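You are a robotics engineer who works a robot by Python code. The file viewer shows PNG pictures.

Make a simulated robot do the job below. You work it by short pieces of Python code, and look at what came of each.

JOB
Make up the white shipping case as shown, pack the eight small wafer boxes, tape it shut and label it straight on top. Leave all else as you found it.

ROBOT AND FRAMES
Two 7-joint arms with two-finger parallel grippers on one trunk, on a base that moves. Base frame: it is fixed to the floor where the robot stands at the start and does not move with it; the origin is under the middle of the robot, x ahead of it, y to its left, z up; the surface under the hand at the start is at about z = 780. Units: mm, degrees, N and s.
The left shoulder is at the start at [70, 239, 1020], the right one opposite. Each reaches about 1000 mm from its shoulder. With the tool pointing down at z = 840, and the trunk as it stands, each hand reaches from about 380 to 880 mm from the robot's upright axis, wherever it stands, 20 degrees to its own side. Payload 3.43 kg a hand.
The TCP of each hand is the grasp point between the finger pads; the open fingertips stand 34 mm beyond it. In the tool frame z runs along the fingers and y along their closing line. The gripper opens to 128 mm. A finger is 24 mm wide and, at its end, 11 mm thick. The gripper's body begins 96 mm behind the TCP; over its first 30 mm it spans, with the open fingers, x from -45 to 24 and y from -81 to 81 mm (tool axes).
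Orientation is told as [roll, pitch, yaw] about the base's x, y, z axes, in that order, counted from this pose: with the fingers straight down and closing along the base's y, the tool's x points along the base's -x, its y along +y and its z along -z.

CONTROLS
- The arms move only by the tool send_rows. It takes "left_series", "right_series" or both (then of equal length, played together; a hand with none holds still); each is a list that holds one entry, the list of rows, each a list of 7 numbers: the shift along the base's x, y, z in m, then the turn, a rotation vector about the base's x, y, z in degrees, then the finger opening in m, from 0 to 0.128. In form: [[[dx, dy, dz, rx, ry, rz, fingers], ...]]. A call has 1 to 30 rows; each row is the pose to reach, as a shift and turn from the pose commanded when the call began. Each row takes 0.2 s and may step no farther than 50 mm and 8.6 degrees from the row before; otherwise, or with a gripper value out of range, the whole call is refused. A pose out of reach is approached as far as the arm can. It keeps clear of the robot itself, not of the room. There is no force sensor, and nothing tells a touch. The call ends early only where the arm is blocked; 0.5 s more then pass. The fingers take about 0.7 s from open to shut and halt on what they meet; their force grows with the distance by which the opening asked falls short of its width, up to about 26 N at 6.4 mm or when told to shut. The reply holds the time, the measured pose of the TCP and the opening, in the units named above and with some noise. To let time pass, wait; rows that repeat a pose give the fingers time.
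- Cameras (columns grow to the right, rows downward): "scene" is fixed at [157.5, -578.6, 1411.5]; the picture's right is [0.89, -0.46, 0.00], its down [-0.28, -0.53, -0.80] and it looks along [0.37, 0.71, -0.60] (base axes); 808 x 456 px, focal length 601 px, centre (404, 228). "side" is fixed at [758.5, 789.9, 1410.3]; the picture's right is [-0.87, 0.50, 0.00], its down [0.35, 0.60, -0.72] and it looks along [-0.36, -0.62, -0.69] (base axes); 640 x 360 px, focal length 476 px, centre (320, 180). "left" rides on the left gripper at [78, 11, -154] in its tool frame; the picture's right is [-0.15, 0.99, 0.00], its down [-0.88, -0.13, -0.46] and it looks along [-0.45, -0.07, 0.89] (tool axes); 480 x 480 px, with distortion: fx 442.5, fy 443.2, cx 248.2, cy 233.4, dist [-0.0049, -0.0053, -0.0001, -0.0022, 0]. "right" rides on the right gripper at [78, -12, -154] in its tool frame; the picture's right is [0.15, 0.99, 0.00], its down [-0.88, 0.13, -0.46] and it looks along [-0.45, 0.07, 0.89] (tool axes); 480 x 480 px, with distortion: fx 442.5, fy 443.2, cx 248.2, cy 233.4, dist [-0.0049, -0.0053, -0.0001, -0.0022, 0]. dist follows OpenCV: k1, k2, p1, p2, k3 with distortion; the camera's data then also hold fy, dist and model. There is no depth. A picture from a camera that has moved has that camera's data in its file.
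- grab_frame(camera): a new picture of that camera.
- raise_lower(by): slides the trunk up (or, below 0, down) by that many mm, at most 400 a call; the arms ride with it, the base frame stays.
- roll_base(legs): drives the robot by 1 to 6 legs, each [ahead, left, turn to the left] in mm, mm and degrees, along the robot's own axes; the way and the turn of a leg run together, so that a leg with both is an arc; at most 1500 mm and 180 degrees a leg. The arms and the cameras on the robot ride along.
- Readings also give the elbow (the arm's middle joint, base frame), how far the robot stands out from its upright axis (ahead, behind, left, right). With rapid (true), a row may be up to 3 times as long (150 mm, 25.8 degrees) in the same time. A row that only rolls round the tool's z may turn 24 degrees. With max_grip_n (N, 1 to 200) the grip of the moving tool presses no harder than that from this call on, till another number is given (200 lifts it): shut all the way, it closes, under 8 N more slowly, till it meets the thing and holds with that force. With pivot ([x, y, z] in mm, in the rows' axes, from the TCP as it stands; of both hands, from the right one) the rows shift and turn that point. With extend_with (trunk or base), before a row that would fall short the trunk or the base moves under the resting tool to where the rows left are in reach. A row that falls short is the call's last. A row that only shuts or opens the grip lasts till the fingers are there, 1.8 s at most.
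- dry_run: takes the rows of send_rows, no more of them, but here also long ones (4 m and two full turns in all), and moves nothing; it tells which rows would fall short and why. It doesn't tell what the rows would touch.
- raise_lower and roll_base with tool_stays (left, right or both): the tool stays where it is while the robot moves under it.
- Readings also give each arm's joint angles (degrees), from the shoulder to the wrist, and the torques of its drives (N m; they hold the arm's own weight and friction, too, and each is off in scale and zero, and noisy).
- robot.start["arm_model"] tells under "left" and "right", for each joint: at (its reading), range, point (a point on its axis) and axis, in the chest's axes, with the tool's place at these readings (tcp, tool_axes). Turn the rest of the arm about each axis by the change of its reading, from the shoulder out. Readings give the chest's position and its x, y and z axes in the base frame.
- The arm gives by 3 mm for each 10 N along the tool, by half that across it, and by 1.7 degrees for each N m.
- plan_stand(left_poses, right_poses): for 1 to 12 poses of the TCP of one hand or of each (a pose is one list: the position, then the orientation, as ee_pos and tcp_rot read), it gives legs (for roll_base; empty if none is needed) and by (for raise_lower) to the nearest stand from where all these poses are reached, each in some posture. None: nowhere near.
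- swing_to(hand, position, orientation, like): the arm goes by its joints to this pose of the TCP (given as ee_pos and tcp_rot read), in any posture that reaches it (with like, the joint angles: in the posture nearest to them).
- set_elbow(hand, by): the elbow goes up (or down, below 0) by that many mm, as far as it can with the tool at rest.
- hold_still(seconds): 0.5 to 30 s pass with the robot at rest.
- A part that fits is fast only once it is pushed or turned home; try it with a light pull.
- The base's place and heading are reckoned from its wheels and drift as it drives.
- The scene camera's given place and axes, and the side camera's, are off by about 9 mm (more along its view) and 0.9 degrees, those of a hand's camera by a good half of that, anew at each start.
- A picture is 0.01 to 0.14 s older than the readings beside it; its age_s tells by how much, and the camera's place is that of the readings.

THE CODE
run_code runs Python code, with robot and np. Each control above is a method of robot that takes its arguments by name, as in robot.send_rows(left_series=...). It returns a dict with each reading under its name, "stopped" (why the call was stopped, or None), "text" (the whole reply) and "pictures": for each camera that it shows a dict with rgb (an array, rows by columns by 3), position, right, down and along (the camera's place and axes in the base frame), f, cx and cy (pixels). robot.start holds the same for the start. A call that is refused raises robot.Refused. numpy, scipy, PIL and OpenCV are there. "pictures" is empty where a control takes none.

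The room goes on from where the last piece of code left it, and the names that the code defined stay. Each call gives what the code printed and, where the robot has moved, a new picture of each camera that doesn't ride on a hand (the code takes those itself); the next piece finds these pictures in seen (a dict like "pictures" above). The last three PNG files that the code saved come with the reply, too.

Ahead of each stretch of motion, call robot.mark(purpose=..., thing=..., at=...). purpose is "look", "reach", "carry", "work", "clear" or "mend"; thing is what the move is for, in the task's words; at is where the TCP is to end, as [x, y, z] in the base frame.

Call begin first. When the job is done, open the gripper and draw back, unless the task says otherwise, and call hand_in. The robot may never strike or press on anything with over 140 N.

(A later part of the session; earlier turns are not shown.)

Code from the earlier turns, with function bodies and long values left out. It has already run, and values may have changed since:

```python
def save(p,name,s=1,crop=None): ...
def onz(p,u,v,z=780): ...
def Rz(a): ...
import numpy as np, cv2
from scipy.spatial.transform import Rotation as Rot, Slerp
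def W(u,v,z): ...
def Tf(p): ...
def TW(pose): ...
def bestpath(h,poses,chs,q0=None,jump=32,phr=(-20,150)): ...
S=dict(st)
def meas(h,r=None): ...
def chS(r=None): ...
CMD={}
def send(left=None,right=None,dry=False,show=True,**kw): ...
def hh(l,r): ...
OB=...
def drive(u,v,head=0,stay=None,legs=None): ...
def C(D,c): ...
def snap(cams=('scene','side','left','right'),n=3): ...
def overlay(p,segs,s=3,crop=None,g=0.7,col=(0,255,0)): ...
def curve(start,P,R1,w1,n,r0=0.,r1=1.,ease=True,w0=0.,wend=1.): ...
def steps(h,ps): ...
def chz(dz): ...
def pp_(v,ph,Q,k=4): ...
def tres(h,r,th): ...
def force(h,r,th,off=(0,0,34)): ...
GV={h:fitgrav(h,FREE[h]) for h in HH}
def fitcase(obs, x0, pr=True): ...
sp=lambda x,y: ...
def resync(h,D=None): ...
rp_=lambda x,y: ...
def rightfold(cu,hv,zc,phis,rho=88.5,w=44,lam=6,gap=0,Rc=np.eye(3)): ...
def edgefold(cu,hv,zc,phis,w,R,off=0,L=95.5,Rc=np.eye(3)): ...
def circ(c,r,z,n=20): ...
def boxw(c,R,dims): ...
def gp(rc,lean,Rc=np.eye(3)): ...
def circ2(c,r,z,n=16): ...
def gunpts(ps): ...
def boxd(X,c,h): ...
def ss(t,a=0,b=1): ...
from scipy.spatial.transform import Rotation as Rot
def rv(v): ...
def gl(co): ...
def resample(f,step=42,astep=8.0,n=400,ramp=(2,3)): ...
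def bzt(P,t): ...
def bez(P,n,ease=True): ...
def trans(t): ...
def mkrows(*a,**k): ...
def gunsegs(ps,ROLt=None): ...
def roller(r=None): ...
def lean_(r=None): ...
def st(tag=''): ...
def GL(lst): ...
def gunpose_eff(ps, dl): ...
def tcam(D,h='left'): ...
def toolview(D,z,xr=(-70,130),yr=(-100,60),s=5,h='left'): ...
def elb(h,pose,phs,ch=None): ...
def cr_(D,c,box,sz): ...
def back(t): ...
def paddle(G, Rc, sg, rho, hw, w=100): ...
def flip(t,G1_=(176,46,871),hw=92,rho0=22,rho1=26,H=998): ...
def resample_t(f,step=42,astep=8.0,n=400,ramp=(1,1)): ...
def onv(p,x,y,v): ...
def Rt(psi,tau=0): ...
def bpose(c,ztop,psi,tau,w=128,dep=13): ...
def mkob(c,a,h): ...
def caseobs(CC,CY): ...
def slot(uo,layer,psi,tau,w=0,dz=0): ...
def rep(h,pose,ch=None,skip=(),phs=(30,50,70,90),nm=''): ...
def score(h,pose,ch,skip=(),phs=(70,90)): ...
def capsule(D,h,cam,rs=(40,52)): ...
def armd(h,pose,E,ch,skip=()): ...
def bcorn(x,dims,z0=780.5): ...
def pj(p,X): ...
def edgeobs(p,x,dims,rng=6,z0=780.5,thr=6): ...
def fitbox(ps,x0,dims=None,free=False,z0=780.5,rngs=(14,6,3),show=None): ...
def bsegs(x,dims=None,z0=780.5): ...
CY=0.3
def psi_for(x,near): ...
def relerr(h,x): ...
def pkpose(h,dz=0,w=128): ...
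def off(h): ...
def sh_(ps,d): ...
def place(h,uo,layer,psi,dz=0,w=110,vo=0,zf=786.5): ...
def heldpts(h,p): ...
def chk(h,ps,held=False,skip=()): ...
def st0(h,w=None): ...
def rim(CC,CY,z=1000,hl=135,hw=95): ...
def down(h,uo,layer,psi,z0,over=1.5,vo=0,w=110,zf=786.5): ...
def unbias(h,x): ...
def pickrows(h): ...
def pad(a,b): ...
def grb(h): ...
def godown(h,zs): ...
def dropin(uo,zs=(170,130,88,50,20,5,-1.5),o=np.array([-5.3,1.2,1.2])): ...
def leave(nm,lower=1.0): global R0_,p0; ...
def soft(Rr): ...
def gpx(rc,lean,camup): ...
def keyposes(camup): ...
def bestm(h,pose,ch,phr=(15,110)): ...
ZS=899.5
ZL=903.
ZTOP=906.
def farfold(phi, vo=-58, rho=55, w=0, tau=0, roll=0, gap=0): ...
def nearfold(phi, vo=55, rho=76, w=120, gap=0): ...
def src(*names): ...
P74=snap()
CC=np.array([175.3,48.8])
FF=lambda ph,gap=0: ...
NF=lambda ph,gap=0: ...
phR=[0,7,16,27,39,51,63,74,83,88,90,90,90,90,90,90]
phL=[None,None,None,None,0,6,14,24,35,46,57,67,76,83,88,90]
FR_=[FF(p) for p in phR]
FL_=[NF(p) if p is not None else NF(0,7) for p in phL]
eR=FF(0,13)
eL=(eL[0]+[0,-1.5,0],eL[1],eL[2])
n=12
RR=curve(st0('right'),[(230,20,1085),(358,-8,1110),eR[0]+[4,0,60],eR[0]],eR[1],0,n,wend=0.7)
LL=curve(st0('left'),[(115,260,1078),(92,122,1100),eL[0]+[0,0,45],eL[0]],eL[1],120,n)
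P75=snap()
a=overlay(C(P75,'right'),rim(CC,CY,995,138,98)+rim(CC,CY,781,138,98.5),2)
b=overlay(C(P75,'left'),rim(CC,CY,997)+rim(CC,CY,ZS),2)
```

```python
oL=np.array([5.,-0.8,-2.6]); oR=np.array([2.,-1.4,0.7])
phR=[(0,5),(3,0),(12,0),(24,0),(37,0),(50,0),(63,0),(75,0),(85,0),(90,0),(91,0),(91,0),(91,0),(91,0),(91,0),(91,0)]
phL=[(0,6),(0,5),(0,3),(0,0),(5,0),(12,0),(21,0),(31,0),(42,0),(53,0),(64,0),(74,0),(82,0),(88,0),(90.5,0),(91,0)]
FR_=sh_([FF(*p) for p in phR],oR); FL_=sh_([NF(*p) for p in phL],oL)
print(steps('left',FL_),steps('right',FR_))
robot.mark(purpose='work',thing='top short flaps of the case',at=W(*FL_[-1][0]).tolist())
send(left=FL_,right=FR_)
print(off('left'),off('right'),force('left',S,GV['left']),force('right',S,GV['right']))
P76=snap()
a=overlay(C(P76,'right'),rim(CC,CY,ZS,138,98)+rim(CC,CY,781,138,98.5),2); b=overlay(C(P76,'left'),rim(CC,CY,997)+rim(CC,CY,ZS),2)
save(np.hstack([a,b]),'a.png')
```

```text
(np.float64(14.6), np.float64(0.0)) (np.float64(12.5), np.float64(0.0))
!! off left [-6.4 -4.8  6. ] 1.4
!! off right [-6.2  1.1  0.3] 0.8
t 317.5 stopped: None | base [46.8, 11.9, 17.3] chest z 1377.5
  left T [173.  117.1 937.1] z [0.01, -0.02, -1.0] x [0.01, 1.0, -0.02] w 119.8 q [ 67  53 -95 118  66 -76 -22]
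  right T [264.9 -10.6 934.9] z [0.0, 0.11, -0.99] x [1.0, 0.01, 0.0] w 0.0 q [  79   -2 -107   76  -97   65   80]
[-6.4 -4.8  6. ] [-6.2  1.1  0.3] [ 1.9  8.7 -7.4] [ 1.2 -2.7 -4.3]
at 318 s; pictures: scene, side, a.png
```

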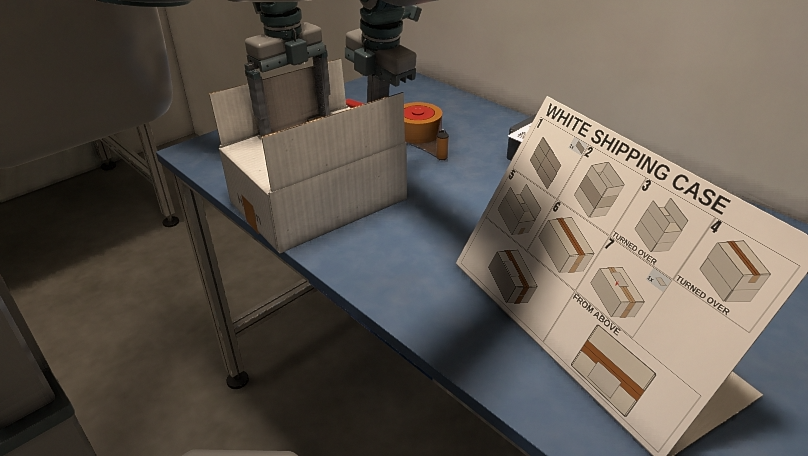

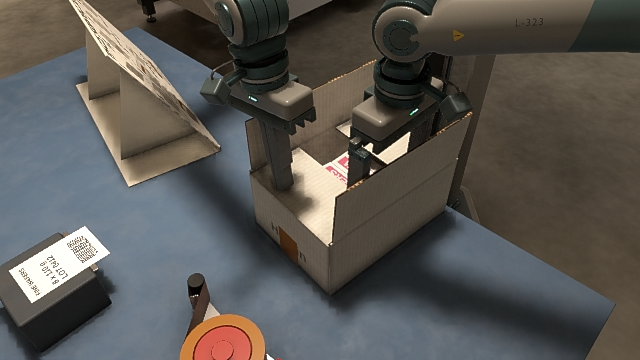

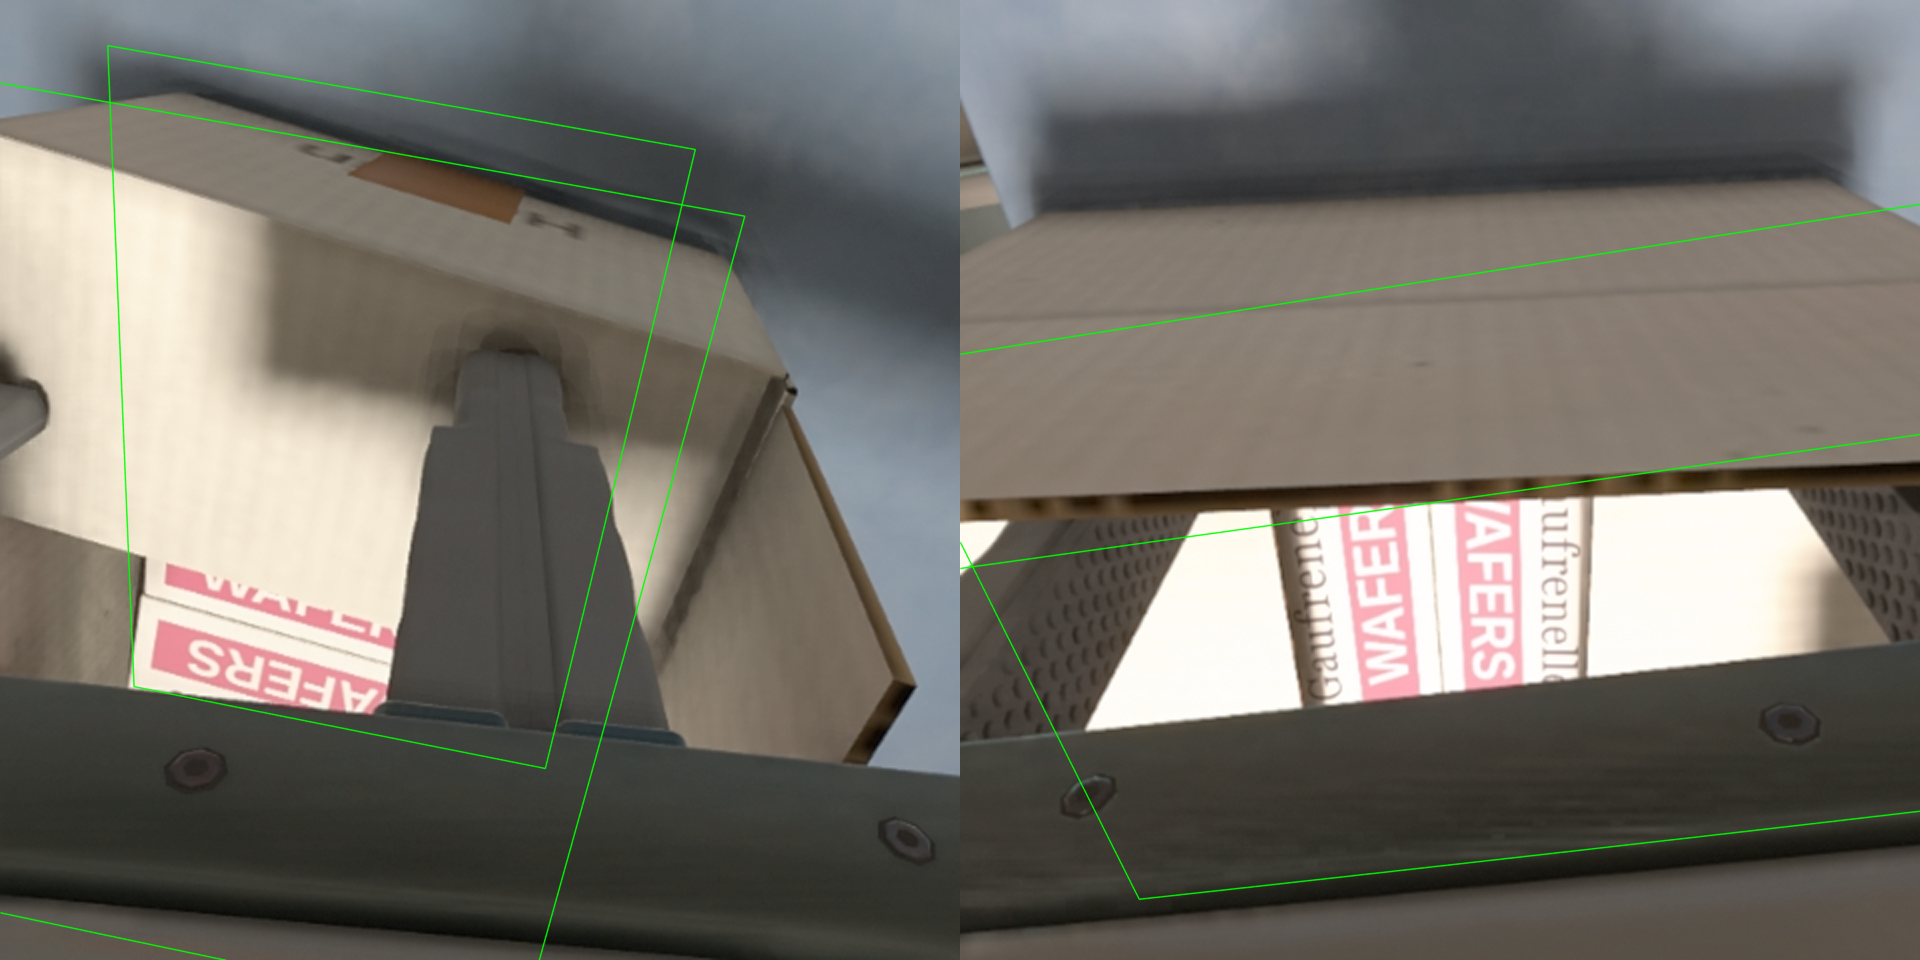

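```python
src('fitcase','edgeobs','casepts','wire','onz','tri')
save(np.hstack([cr_(P76,'scene',(190,40,450,270),(1040,920)),cr_(P76,'side',(220,50,500,310),(990,920))]),'a.png')
```

```text
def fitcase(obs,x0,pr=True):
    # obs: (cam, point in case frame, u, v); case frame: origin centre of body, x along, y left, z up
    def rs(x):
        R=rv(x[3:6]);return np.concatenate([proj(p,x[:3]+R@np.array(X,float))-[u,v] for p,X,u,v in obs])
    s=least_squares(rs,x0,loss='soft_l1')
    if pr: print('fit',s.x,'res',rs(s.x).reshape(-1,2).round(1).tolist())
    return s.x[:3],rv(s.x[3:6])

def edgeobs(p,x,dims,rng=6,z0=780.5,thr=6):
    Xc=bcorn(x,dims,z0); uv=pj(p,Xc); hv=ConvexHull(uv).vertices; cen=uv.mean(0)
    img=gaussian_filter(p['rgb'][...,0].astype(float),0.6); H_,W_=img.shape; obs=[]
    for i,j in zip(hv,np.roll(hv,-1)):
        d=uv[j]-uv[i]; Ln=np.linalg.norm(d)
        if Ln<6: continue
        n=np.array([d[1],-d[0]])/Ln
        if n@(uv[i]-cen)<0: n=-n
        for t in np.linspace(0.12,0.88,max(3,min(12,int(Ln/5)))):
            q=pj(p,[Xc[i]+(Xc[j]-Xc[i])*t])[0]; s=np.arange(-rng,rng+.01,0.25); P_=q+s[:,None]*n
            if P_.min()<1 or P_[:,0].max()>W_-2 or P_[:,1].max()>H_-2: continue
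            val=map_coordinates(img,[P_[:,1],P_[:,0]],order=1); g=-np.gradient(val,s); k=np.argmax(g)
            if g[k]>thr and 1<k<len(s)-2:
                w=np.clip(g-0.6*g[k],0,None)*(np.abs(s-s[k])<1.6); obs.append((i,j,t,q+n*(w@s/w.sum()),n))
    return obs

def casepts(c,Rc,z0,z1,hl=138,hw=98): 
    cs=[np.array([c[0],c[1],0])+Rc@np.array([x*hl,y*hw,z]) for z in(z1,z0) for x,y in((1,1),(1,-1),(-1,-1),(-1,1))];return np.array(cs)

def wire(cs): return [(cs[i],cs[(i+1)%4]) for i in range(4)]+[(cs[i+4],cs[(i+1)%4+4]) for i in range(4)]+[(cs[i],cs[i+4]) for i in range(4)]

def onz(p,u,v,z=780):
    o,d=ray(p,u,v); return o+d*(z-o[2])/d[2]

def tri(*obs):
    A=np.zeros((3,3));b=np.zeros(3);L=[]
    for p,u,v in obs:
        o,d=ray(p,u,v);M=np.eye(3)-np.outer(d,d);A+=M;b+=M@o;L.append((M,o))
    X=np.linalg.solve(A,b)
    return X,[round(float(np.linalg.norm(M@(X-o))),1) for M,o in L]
at 318 s; pictures: none, as the robot has not moved
```

```python
pr=C(P76,'right'); pl=C(P76,'left')
print('R bottom corners',onz(pr,186/2,93/2,781),onz(pr,728/2,258/2,781))
print('R hinge',onz(pr,0,134/2,901),onz(pr,778/2,376/2,901))
print('L bottom',onz(pl,(1042-960)/2,211/2,781),onz(pl,(1828-960)/2,176/2,781))
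print('L hinge',onz(pl,0,321/2,ZL),onz(pl,480,280/2,ZL))
print('L top',onz(pl,0,499/2,998.5),onz(pl,480,462/2,998.5))
save(np.hstack([cr_(P76,'scene',(190,40,450,270),(936,828)),cr_(P76,'side',(220,50,500,310),(892,828))]),'b.png')
```

```text
R bottom corners [302.5 121.3 781. ] [281.7 -68.6 781. ]
R hinge [302.9 109.9 901. ] [282.3 -64.6 901. ]
L bottom [ 34.3 154.6 781. ] [301.5 125.6 781. ]
L hinge [ 66.3 151.6 903. ] [275.9 128.8 903. ]
L top [116.5 153.9 998.5] [230.9 141.2 998.5]
at 318 s; pictures: b.png
```

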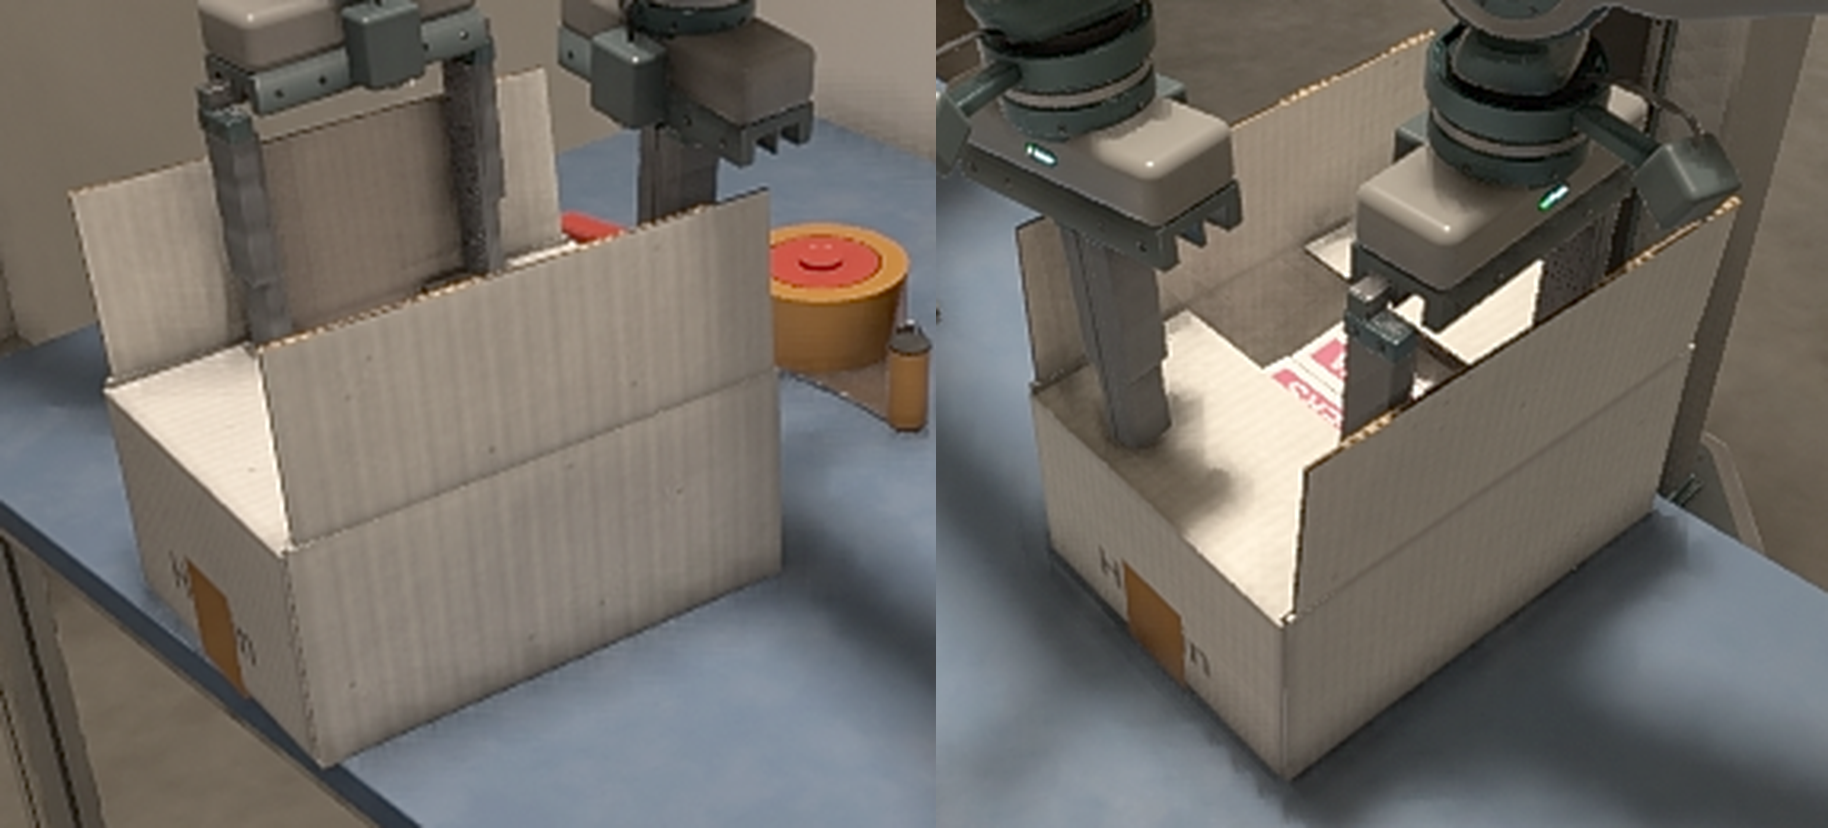

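```python
CC=np.array([155.,42.5]); CY=-6.2; caseobs(CC,CY)
def cw(x,y,z): return np.array([CC[0],CC[1],z])+Rz(CY)@np.array([x,y,0.])
def RF(phs,gap=0,rho=86,x=0): 
    h=cw(x,-95.5,ZL); return rightfold(h[0],h[1],h[2],phs,rho=rho,gap=gap,Rc=Rz(CY))
e=RF([0],12)[0]; s0=st0('right')
sl=Slerp([0,1],Rot.from_matrix([s0[1],e[1]]))
Pc=[s0[0],s0[0]+[0,-3,95],s0[0]+[-5,-25,170],np.array([200,-150,1085.]),e[0]+[0,-35,25],e[0]]
f=lambda t:(bzt(Pc,t),sl(float(np.clip((t-0.16)/0.78,0,1))).as_matrix(),44*float(np.clip((t-0.35)/0.4,0,1)))
RR=resample(f,40,8.0,ramp=(2,2))
lp=CMD['left']; LL=[(lp[0]+np.array([-1,-5,1.])*min(1,(i+1)/3),lp[1],120) for i in range(len(RR))]
print(len(RR)); chk('right',RR,skip=('cF','cN')); print([round(hh(l,r)) for l,r in zip(LL,RR)])
full=RR+RF([0,20,40,60,84])
pp_(*bestpath('right',[TW(p[:2]) for p in full],[chS()]*len(full),q0=np.array(S['right_joint angles'])))
send(left=LL,right=RR,dry=True);
```

```text
18
right cR26 cR26 cR26 cR26 cR21 cR19 cR22 cR28 cR34 cR39 cR41 cR41 cR39 cR35 cR31 cR26 cR21 cR11 (np.float64(34.9), np.float64(7.9))
[18, 17, 24, 41, 57, 75, 98, 113, 121, 129, 135, 141, 145, 148, 148, 145, 143, 134]
   margin 15 [65, 50, 30, 10, 10, 0]
     [  61   -1  -79   75 -119   88   72]
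     [  54    5  -62   99 -130   97   64]
     [  31   11  -41  122 -141   91   31]
     [   6    7  -18  126 -126   78  -20]
     [  1   7 -15 111 -97  70 -66]
     [   1   -1  -19  104 -104   68  -70]
     [   2   -2  -23   93 -101   62  -80]
every row is in reach
at 318 s; pictures: scene, side
```

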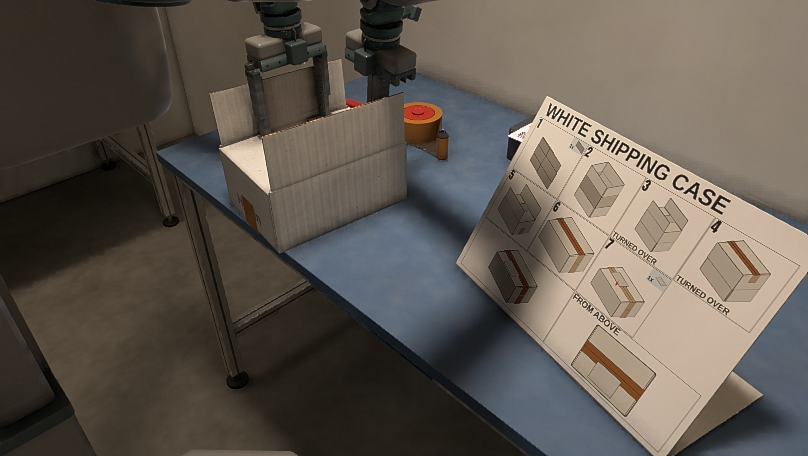

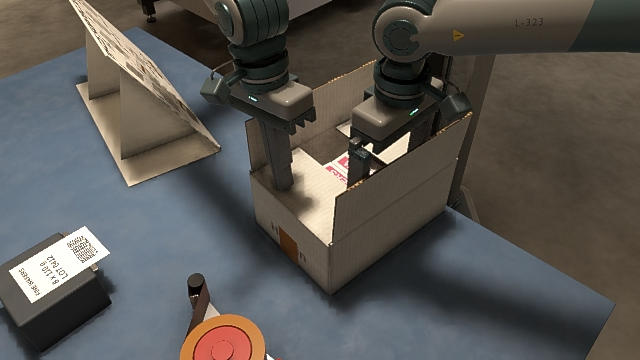

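```python
robot.mark(purpose='reach',thing='right top long flap of the case',at=W(*e[0]).tolist())
send(left=LL,right=RR)
print(off('left'),off('right'),force('left',S,GV['left']),force('right',S,GV['right']))
P77=snap()
a=overlay(C(P77,'right'),rim(CC,CY,998.5,137,98)+rim(CC,CY,ZL,138,98)+rim(CC,CY,781,138,98.5),1.9); b=overlay(C(P77,'left'),rim(CC,CY,997)+rim(CC,CY,ZL,138,98)+rim(CC,CY,781,138,98.5),1.9)
save(np.hstack([a,b]),'a.png')
```

```text
!! off left [-4.6  1.4  3.5] 0.5
!! off right [-4.1  0.2 -4.1] 0.5
t 322.3 stopped: None | base [46.7, 12.0, 17.3] chest z 1378.4
  left T [173.8 118.4 935.6] z [0.0, -0.01, -1.0] x [-0.01, 1.0, -0.01] w 120.2 q [ 67  53 -95 118  66 -76 -21]
  right T [ 135.5  -99.6 1000.4] z [0.1, 0.99, -0.1] x [0.01, 0.1, 0.99] w 44.5 q [  47   40  -94  110 -162  -11   27]
[-4.6  1.4  3.5] [-4.1  0.2 -4.1] [-1.7  0.5 -4. ] [ 1.7  3.3 -0.4]
at 322 s; pictures: scene, side, a.png
```

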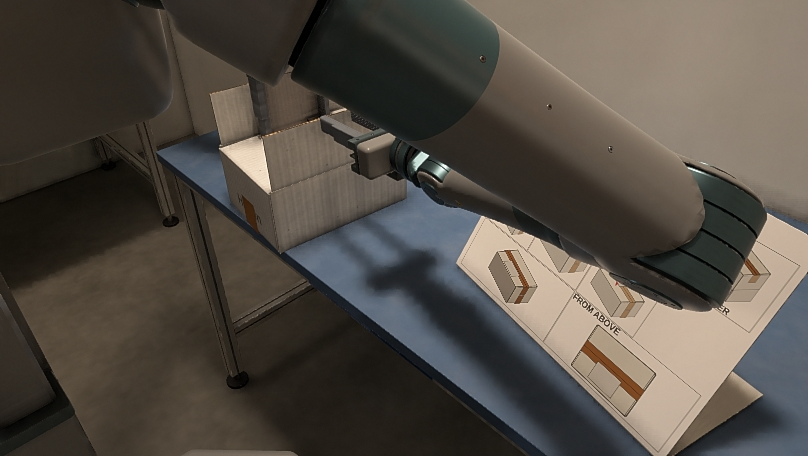

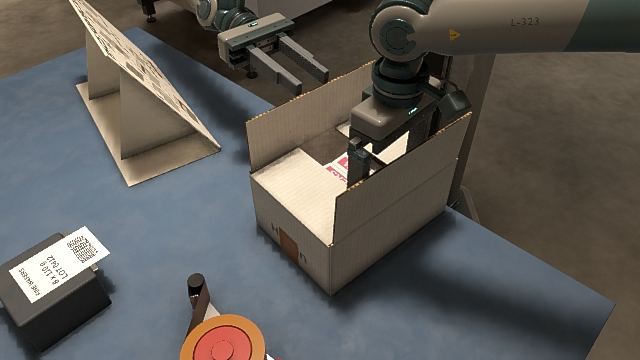

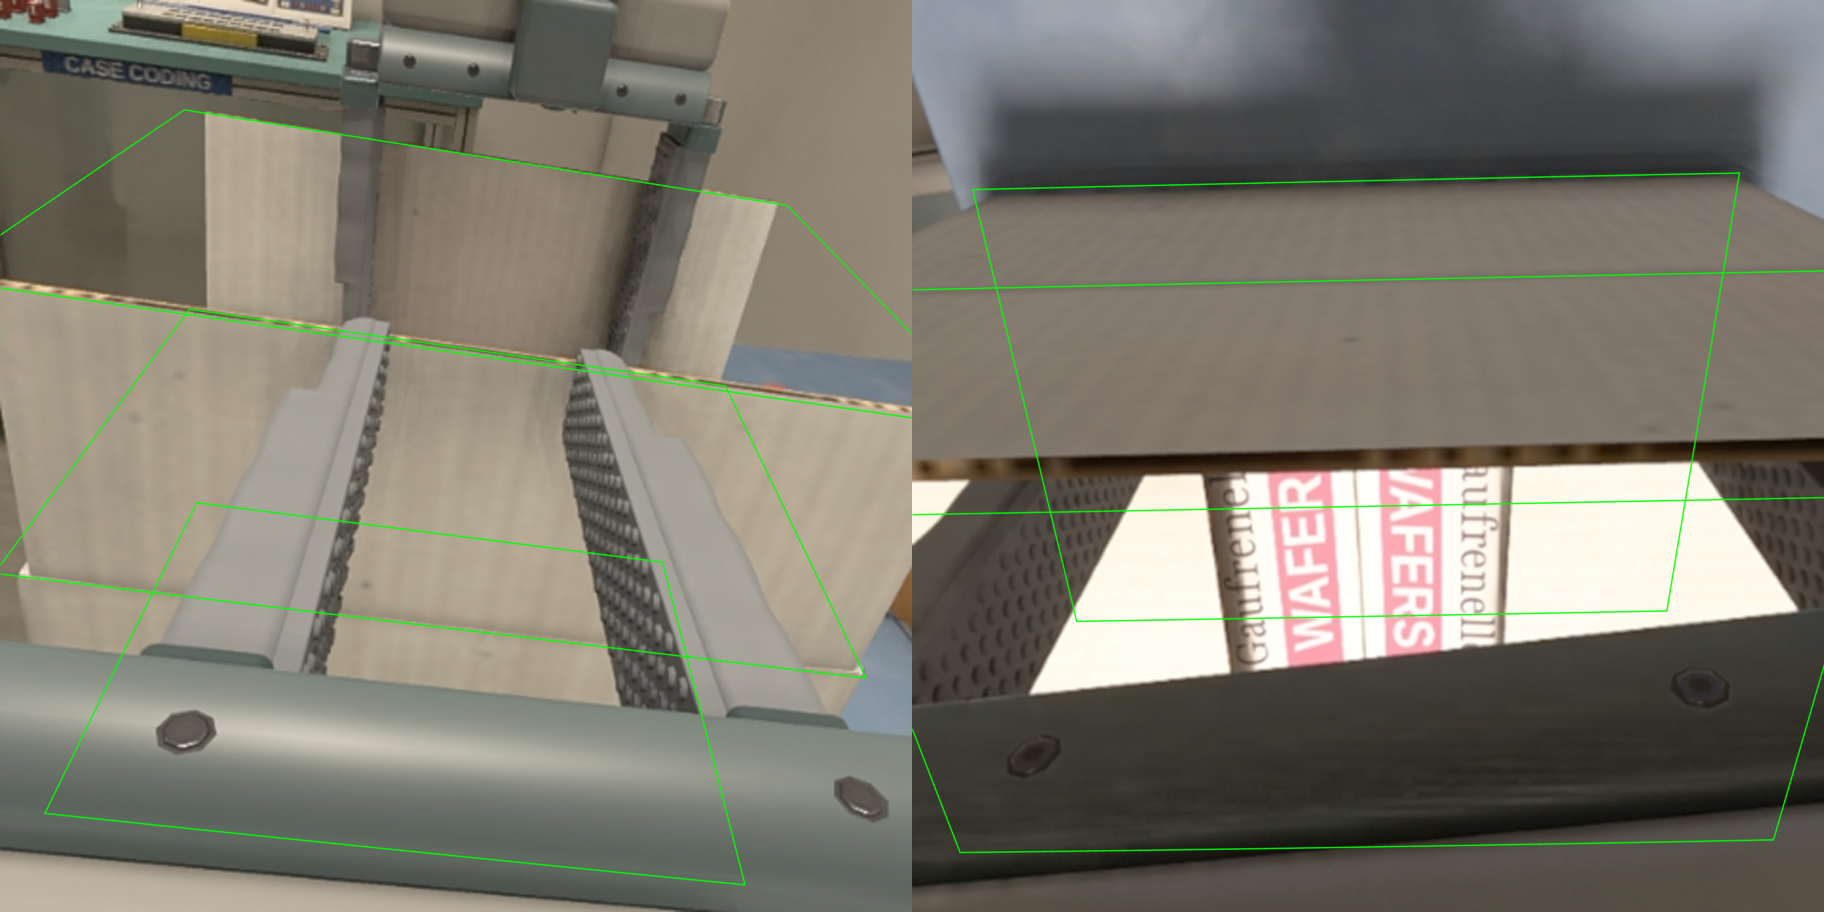

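```python
print([ (j['range']) for j in robot.start['arm_model']['right']['joints']] if 'joints' in robot.start['arm_model']['right'] else robot.start['arm_model']['right'].keys())
E=Tf(np.array(S['right_elbow'])); print('elbow',E,armd('right',meas('right'),E,chS()))
pr=C(P77,'right')
print('hinge corners',onz(pr,20/1.9,572/1.9,ZL),onz(pr,864/1.9,672/1.9,ZL))
print('top edge',onz(pr,0,283/1.9,998.5),onz(pr,911/1.9,408/1.9,998.5))
print('model',cw(-138,-98,ZL),cw(138,-98,ZL))
oR=np.array([4.,0,3.5])
FR_=sh_(RF([0],5)+RF([2,9,18,28,38,48,58,67,75,81,84]),oR)
for p in FR_[::3]+[FR_[-1]]: rep('right',p,skip=('cN','cF','cL','cR'),phs=(30,60,80,100))
send(right=FR_,dry=True);
```

```text
dict_keys(['at', 'range', 'point', 'axis', 'slides', 'tcp', 'tool_axes'])
elbow [  23.3 -639.6 1142.9] ('card', 132)
hinge corners [ 14.1 -38.9 903. ] [282.3 -67.2 903. ]
top edge [ 22.3 -39.  998.5] [257.3 -61.4 998.5]
model [  7.2 -40.  903. ] [281.6 -69.8 903. ]
 r [ 144.  -93. 1008.] hand ('card', 97) ['30: m34 q4=109 car131', '60: m34 q4=109 car131', '80: m34 q4=109 car131', '100: m34 q4=109 car131'] q6,q7 [(15, -86), (-15, 93)]
 r [ 148.  -61. 1005.] hand ('card', 106) ['30: m36 q4=107 car132', '60: m36 q4=107 car132', '80: m35 q4=107 car132', '100: m33 q4=107 car132'] q6,q7 [(11, -87), (-11, 92)]
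 r [152. -23. 982.] hand ('card', 109) ['30: m39 q4=102 car124', '60: m41 q4=102 car124', '80: m11 q4=102 car124', '100: m31 q4=102 car124'] q6,q7 [(9, -104), (-9, 75)]
 r [154.  -3. 947.] hand ('card', 94) ['30: m37 q4=95 car110', '60: m46 q4=95 car110', '80: m16 q4=95 car110', '100: m29 q4=95 car110'] q6,q7 [(10, -126)]
 r [154.  -0. 934.] hand ('card', 88) ['30: m36 q4=93 car104', '60: m46 q4=93 car104', '80: m14 q4=93 car104', '100: m29 q4=93 car104'] q6,q7 [(12, -130)]
every row is in reach
at 322 s; pictures: scene, side
```

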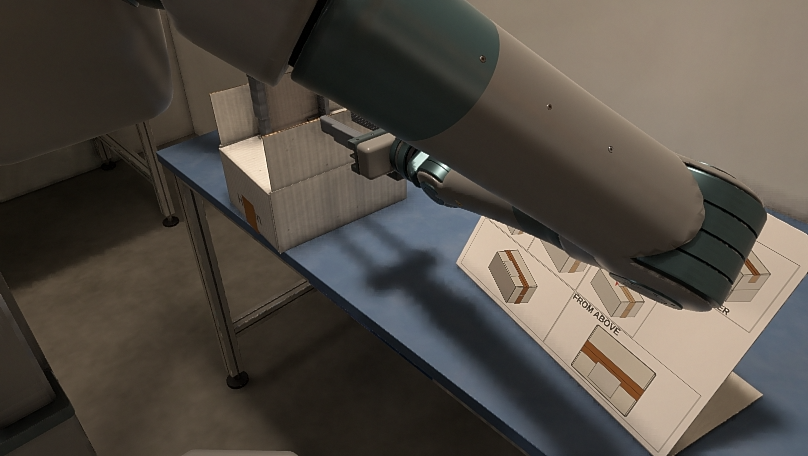

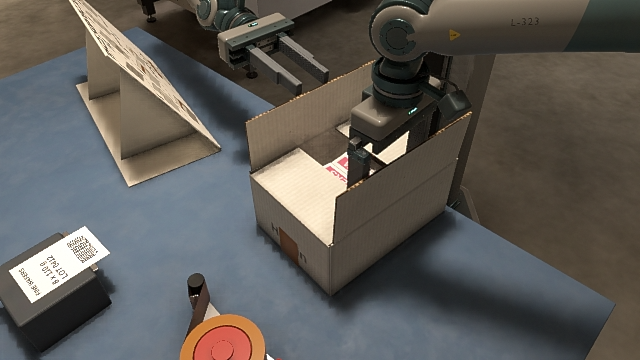

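```python
CC=np.array([157.,43.5]); CY=-6.0; caseobs(CC,CY)
oR=np.array([3.,0,3.])
FR_=sh_(RF([0],5)+RF([2,9,18,28,38,48,58,67,75,81,84]),oR)
print([round(hh(CMD['left']+(120,),r)) for r in FR_])
robot.mark(purpose='work',thing='right top long flap of the case',at=W(*FR_[-1][0]).tolist())
send(right=FR_)
print(off('left'),off('right'),force('left',S,GV['left']),force('right',S,GV['right']))
P78=snap()
a=overlay(C(P78,'right'),rim(CC,CY,ZL,138,98)+rim(CC,CY,781,138,98.5),1.9); b=overlay(C(P78,'left'),rim(CC,CY,997)+rim(CC,CY,ZL,138,98)+rim(CC,CY,781,138,98.5),1.9)
save(np.hstack([a,b]),'a.png')
```

```text
[126, 118, 108, 95, 82, 73, 68, 68, 73, 68, 66, 66]
t 325.1 stopped: None | base [46.7, 12.0, 17.3] chest z 1379.1
  left T [173.8 117.8 935.4] z [0.0, -0.01, -1.0] x [-0.01, 1.0, -0.01] w 119.5 q [ 67  53 -95 118  66 -76 -21]
  right T [152.5   1.4 934.5] z [0.1, 0.99, -0.1] x [0.01, 0.1, 1.0] w 44.5 q [  48   24 -101   94 -138  -16    4]
[-4.7  0.8  3.3] [-3.   0.5  1. ] [-1.4  1.1 -2.1] [ 0.6  1.  -5. ]
at 325 s; pictures: scene, side, a.png
```

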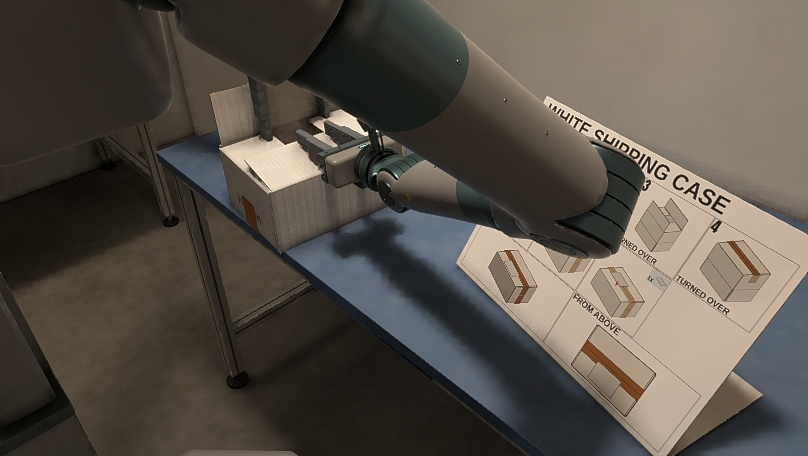

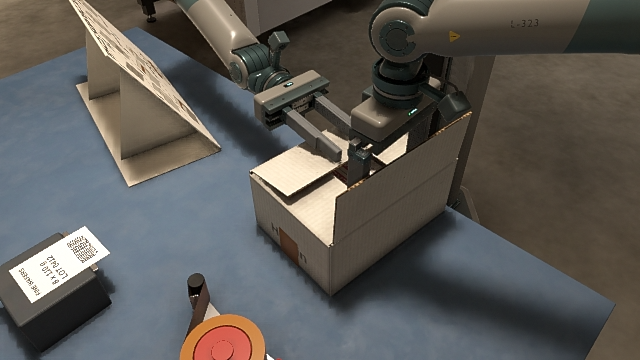

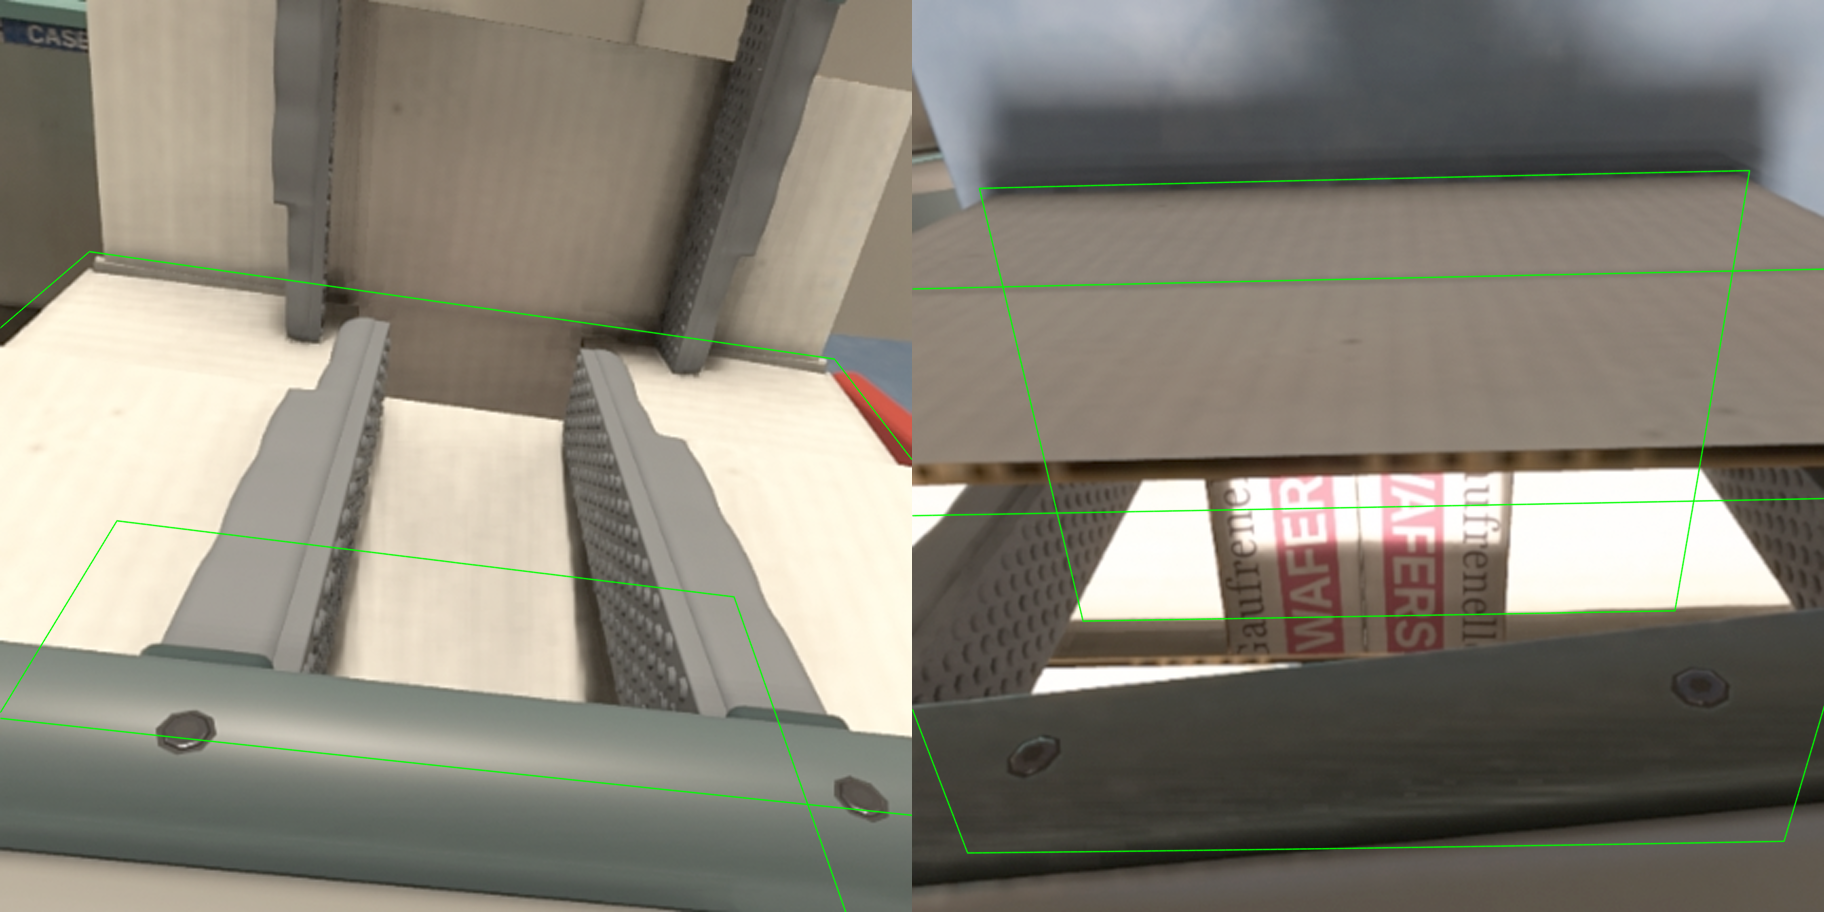

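```python
def LF(ph,gap=0,rho=82,x=0,w=120):
    t=np.radians(ph); return (cw(x,95.5-rho*np.sin(t)+(3+gap)*np.cos(t)+12,ZL+rho*np.cos(t)+(3+gap)*np.sin(t)+34),Rz(CY)@Rt(-90),w)
oL=np.array([4.5,-0.8,-2.5])
e=LF(0,14); e=(e[0]+oL,)+e[1:]; s0=st0('left')
Pc=[s0[0],s0[0]+[0,-10,70],s0[0]+[-2,-14,150],e[0]+[0,-15,55],e[0]+[0,6,40],e[0]]
sl=Slerp([0,1],Rot.from_matrix([s0[1],e[1]]))
f=lambda t:(bzt(Pc,t),sl(float(np.clip((t-0.05)/0.5,0,1))).as_matrix(),120)
LL=resample(f,24,8.0,ramp=(2,2))
OB['cL']=(cw(0,99,890),Rz(CY),np.array([137,4,110.]))
chk('left',LL,skip=('cF','cN','cR')); print([np.round(p[0]).tolist() for p in LL])
rp=CMD['right']; RR=[(rp[0]+np.array([0,0.4,-3.])*min(1,(i+1)/2),rp[1],44) for i in range(len(LL))]
send(left=LL+sh_([LF(p) for p in(0,15,30,45,60,75,90)],oL),dry=True);
```

```text
left cL0 cL2 cL5 cL7 cL6 cL6 cL22 cL22 cL10 cL10 cL9 (np.float64(21.8), np.float64(1.8))
[[178.0, 116.0, 939.0], [178.0, 114.0, 954.0], [178.0, 112.0, 975.0], [178.0, 112.0, 997.0], [177.0, 114.0, 1019.0], [177.0, 120.0, 1040.0], [176.0, 133.0, 1056.0], [175.0, 154.0, 1056.0], [175.0, 166.0, 1038.0], [175.0, 167.0, 1024.0], [175.0, 167.0, 1016.0]]
every row is in reach
at 325 s; pictures: scene, side
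```

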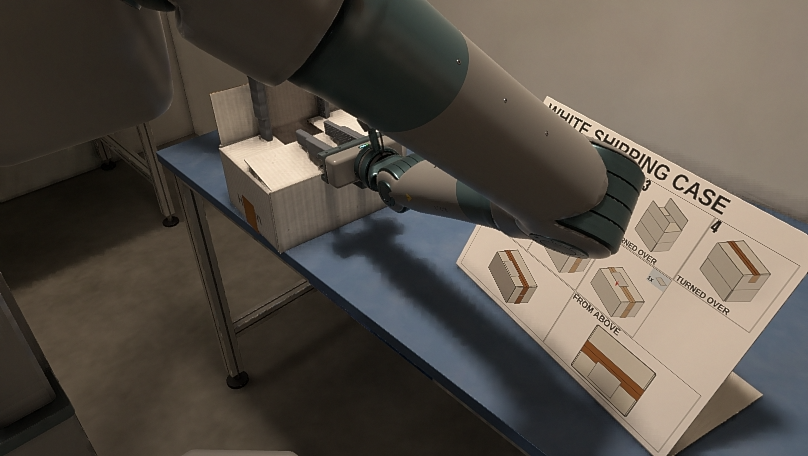

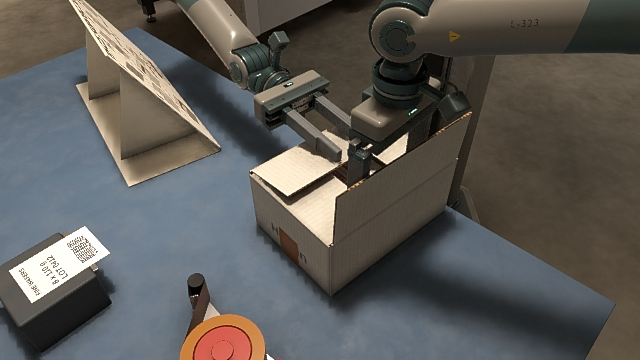

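```python
robot.mark(purpose='reach',thing='left top long flap of the case',at=W(*e[0]).tolist())
send(left=LL,right=RR)
print(off('left'),off('right'),force('left',S,GV['left']),force('right',S,GV['right']))
P79=snap()
a=overlay(C(P79,'right'),rim(CC,CY,ZL,138,98)+rim(CC,CY,998.5,135,96),1.9); b=overlay(C(P79,'left'),rim(CC,CY,998.5,135,98)+rim(CC,CY,ZL,138,98)+rim(CC,CY,781,138,98.5),1.9)
save(np.hstack([a,b]),'a.png')
```

```text
!! off left [-5.8  2.1  4. ] 0.8
t 327.7 stopped: None | base [46.7, 12.0, 17.3] chest z 1378.5
  left T [ 168.7  168.6 1020.5] z [-0.01, -0.01, -1.0] x [0.1, 1.0, -0.01] w 119.9 q [ 75  62 -92 124  76 -82 -32]
  right T [152.5   3.3 930.9] z [0.1, 0.99, -0.1] x [0.01, 0.1, 1.0] w 44.3 q [  48   23 -102   93 -138  -16    4]
[-5.8  2.1  4. ] [-3.1  2.   0.4] [0.2 0.  1.3] [ 0.  -1.2 -3.8]
at 328 s; pictures: scene, side, a.png
```

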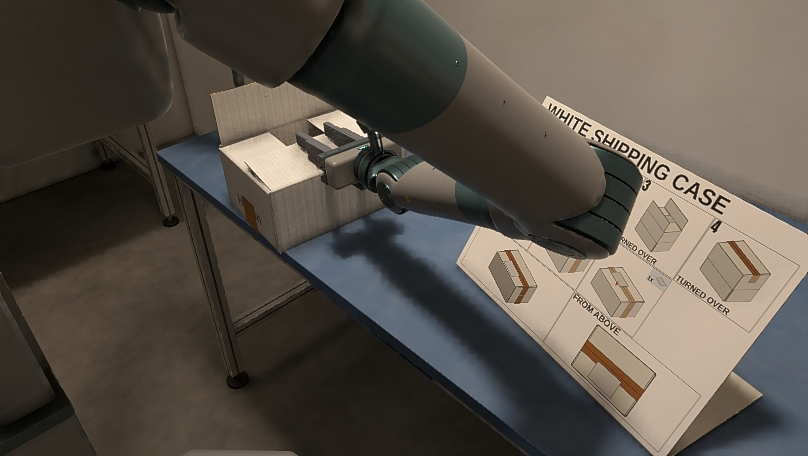

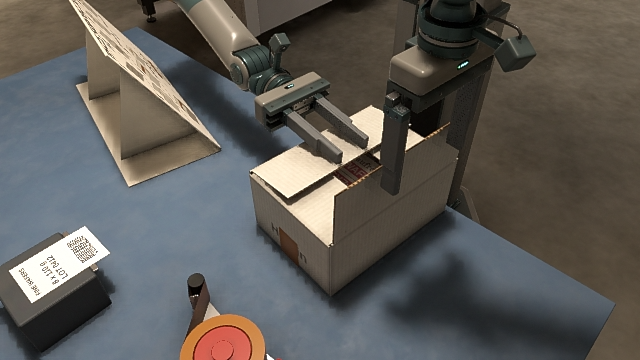

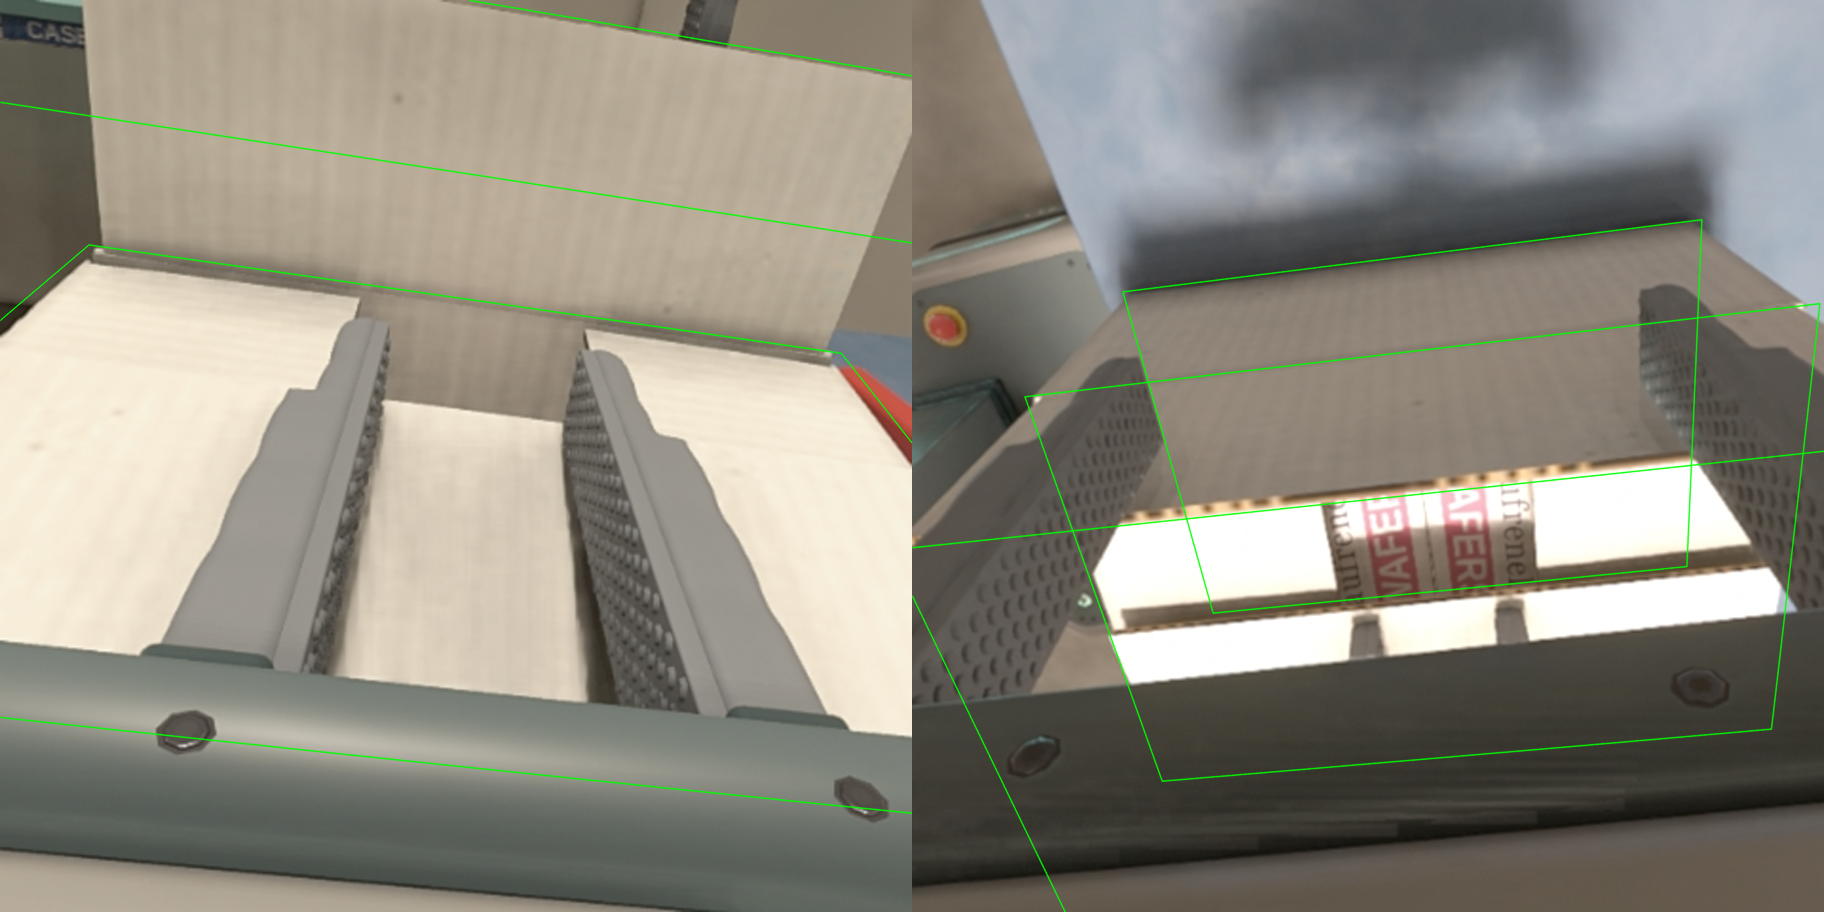

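```python
oL=np.array([5.5,-1.3,-3.3])
FL_=sh_([LF(0,6)]+[LF(p) for p in(1,8,17,27,38,49,60,70,78,84,88,89.5)],oL)
print([round(hh(l,CMD['right']+(44,))) for l in FL_],steps('left',FL_))
robot.mark(purpose='work',thing='left top long flap of the case',at=W(*FL_[-1][0]).tolist())
send(left=FL_)
print(off('left'),off('right'),force('left',S,GV['left']),force('right',S,GV['right']))
P80=snap()
a=overlay(C(P80,'right'),rim(CC,CY,ZTOP,138,98),1.9); b=overlay(C(P80,'left'),rim(CC,CY,ZTOP,138,98)+rim(CC,CY,781,138,98.5)+[(cw(-138,0,ZTOP),cw(138,0,ZTOP))],1.9)
save(np.hstack([a,b]),'a.png')
```

```text
[119, 112, 103, 90, 76, 60, 45, 33, 26, 22, 21, 20, 20] (np.float64(15.7), np.float64(0.0))
!! off left [-3.9  2.7  2.2] 0.5
t 330.7 stopped: None | base [46.7, 12.0, 17.3] chest z 1379.4
  left T [161.3  70.3 939.6] z [0.0, -0.0, -1.0] x [0.1, 1.0, -0.0] w 119.9 q [ 67  47 -95 121  65 -79 -19]
  right T [152.3   3.1 930.6] z [0.1, 0.99, -0.1] x [0.01, 0.1, 1.0] w 44.7 q [  48   23 -102   93 -138  -17    4]
[-3.9  2.7  2.2] [-3.2  1.8  0.1] [ 0.4 -3.2 -3.5] [-0.2  0.2 -3.3]
at 331 s; pictures: scene, side, a.png
```

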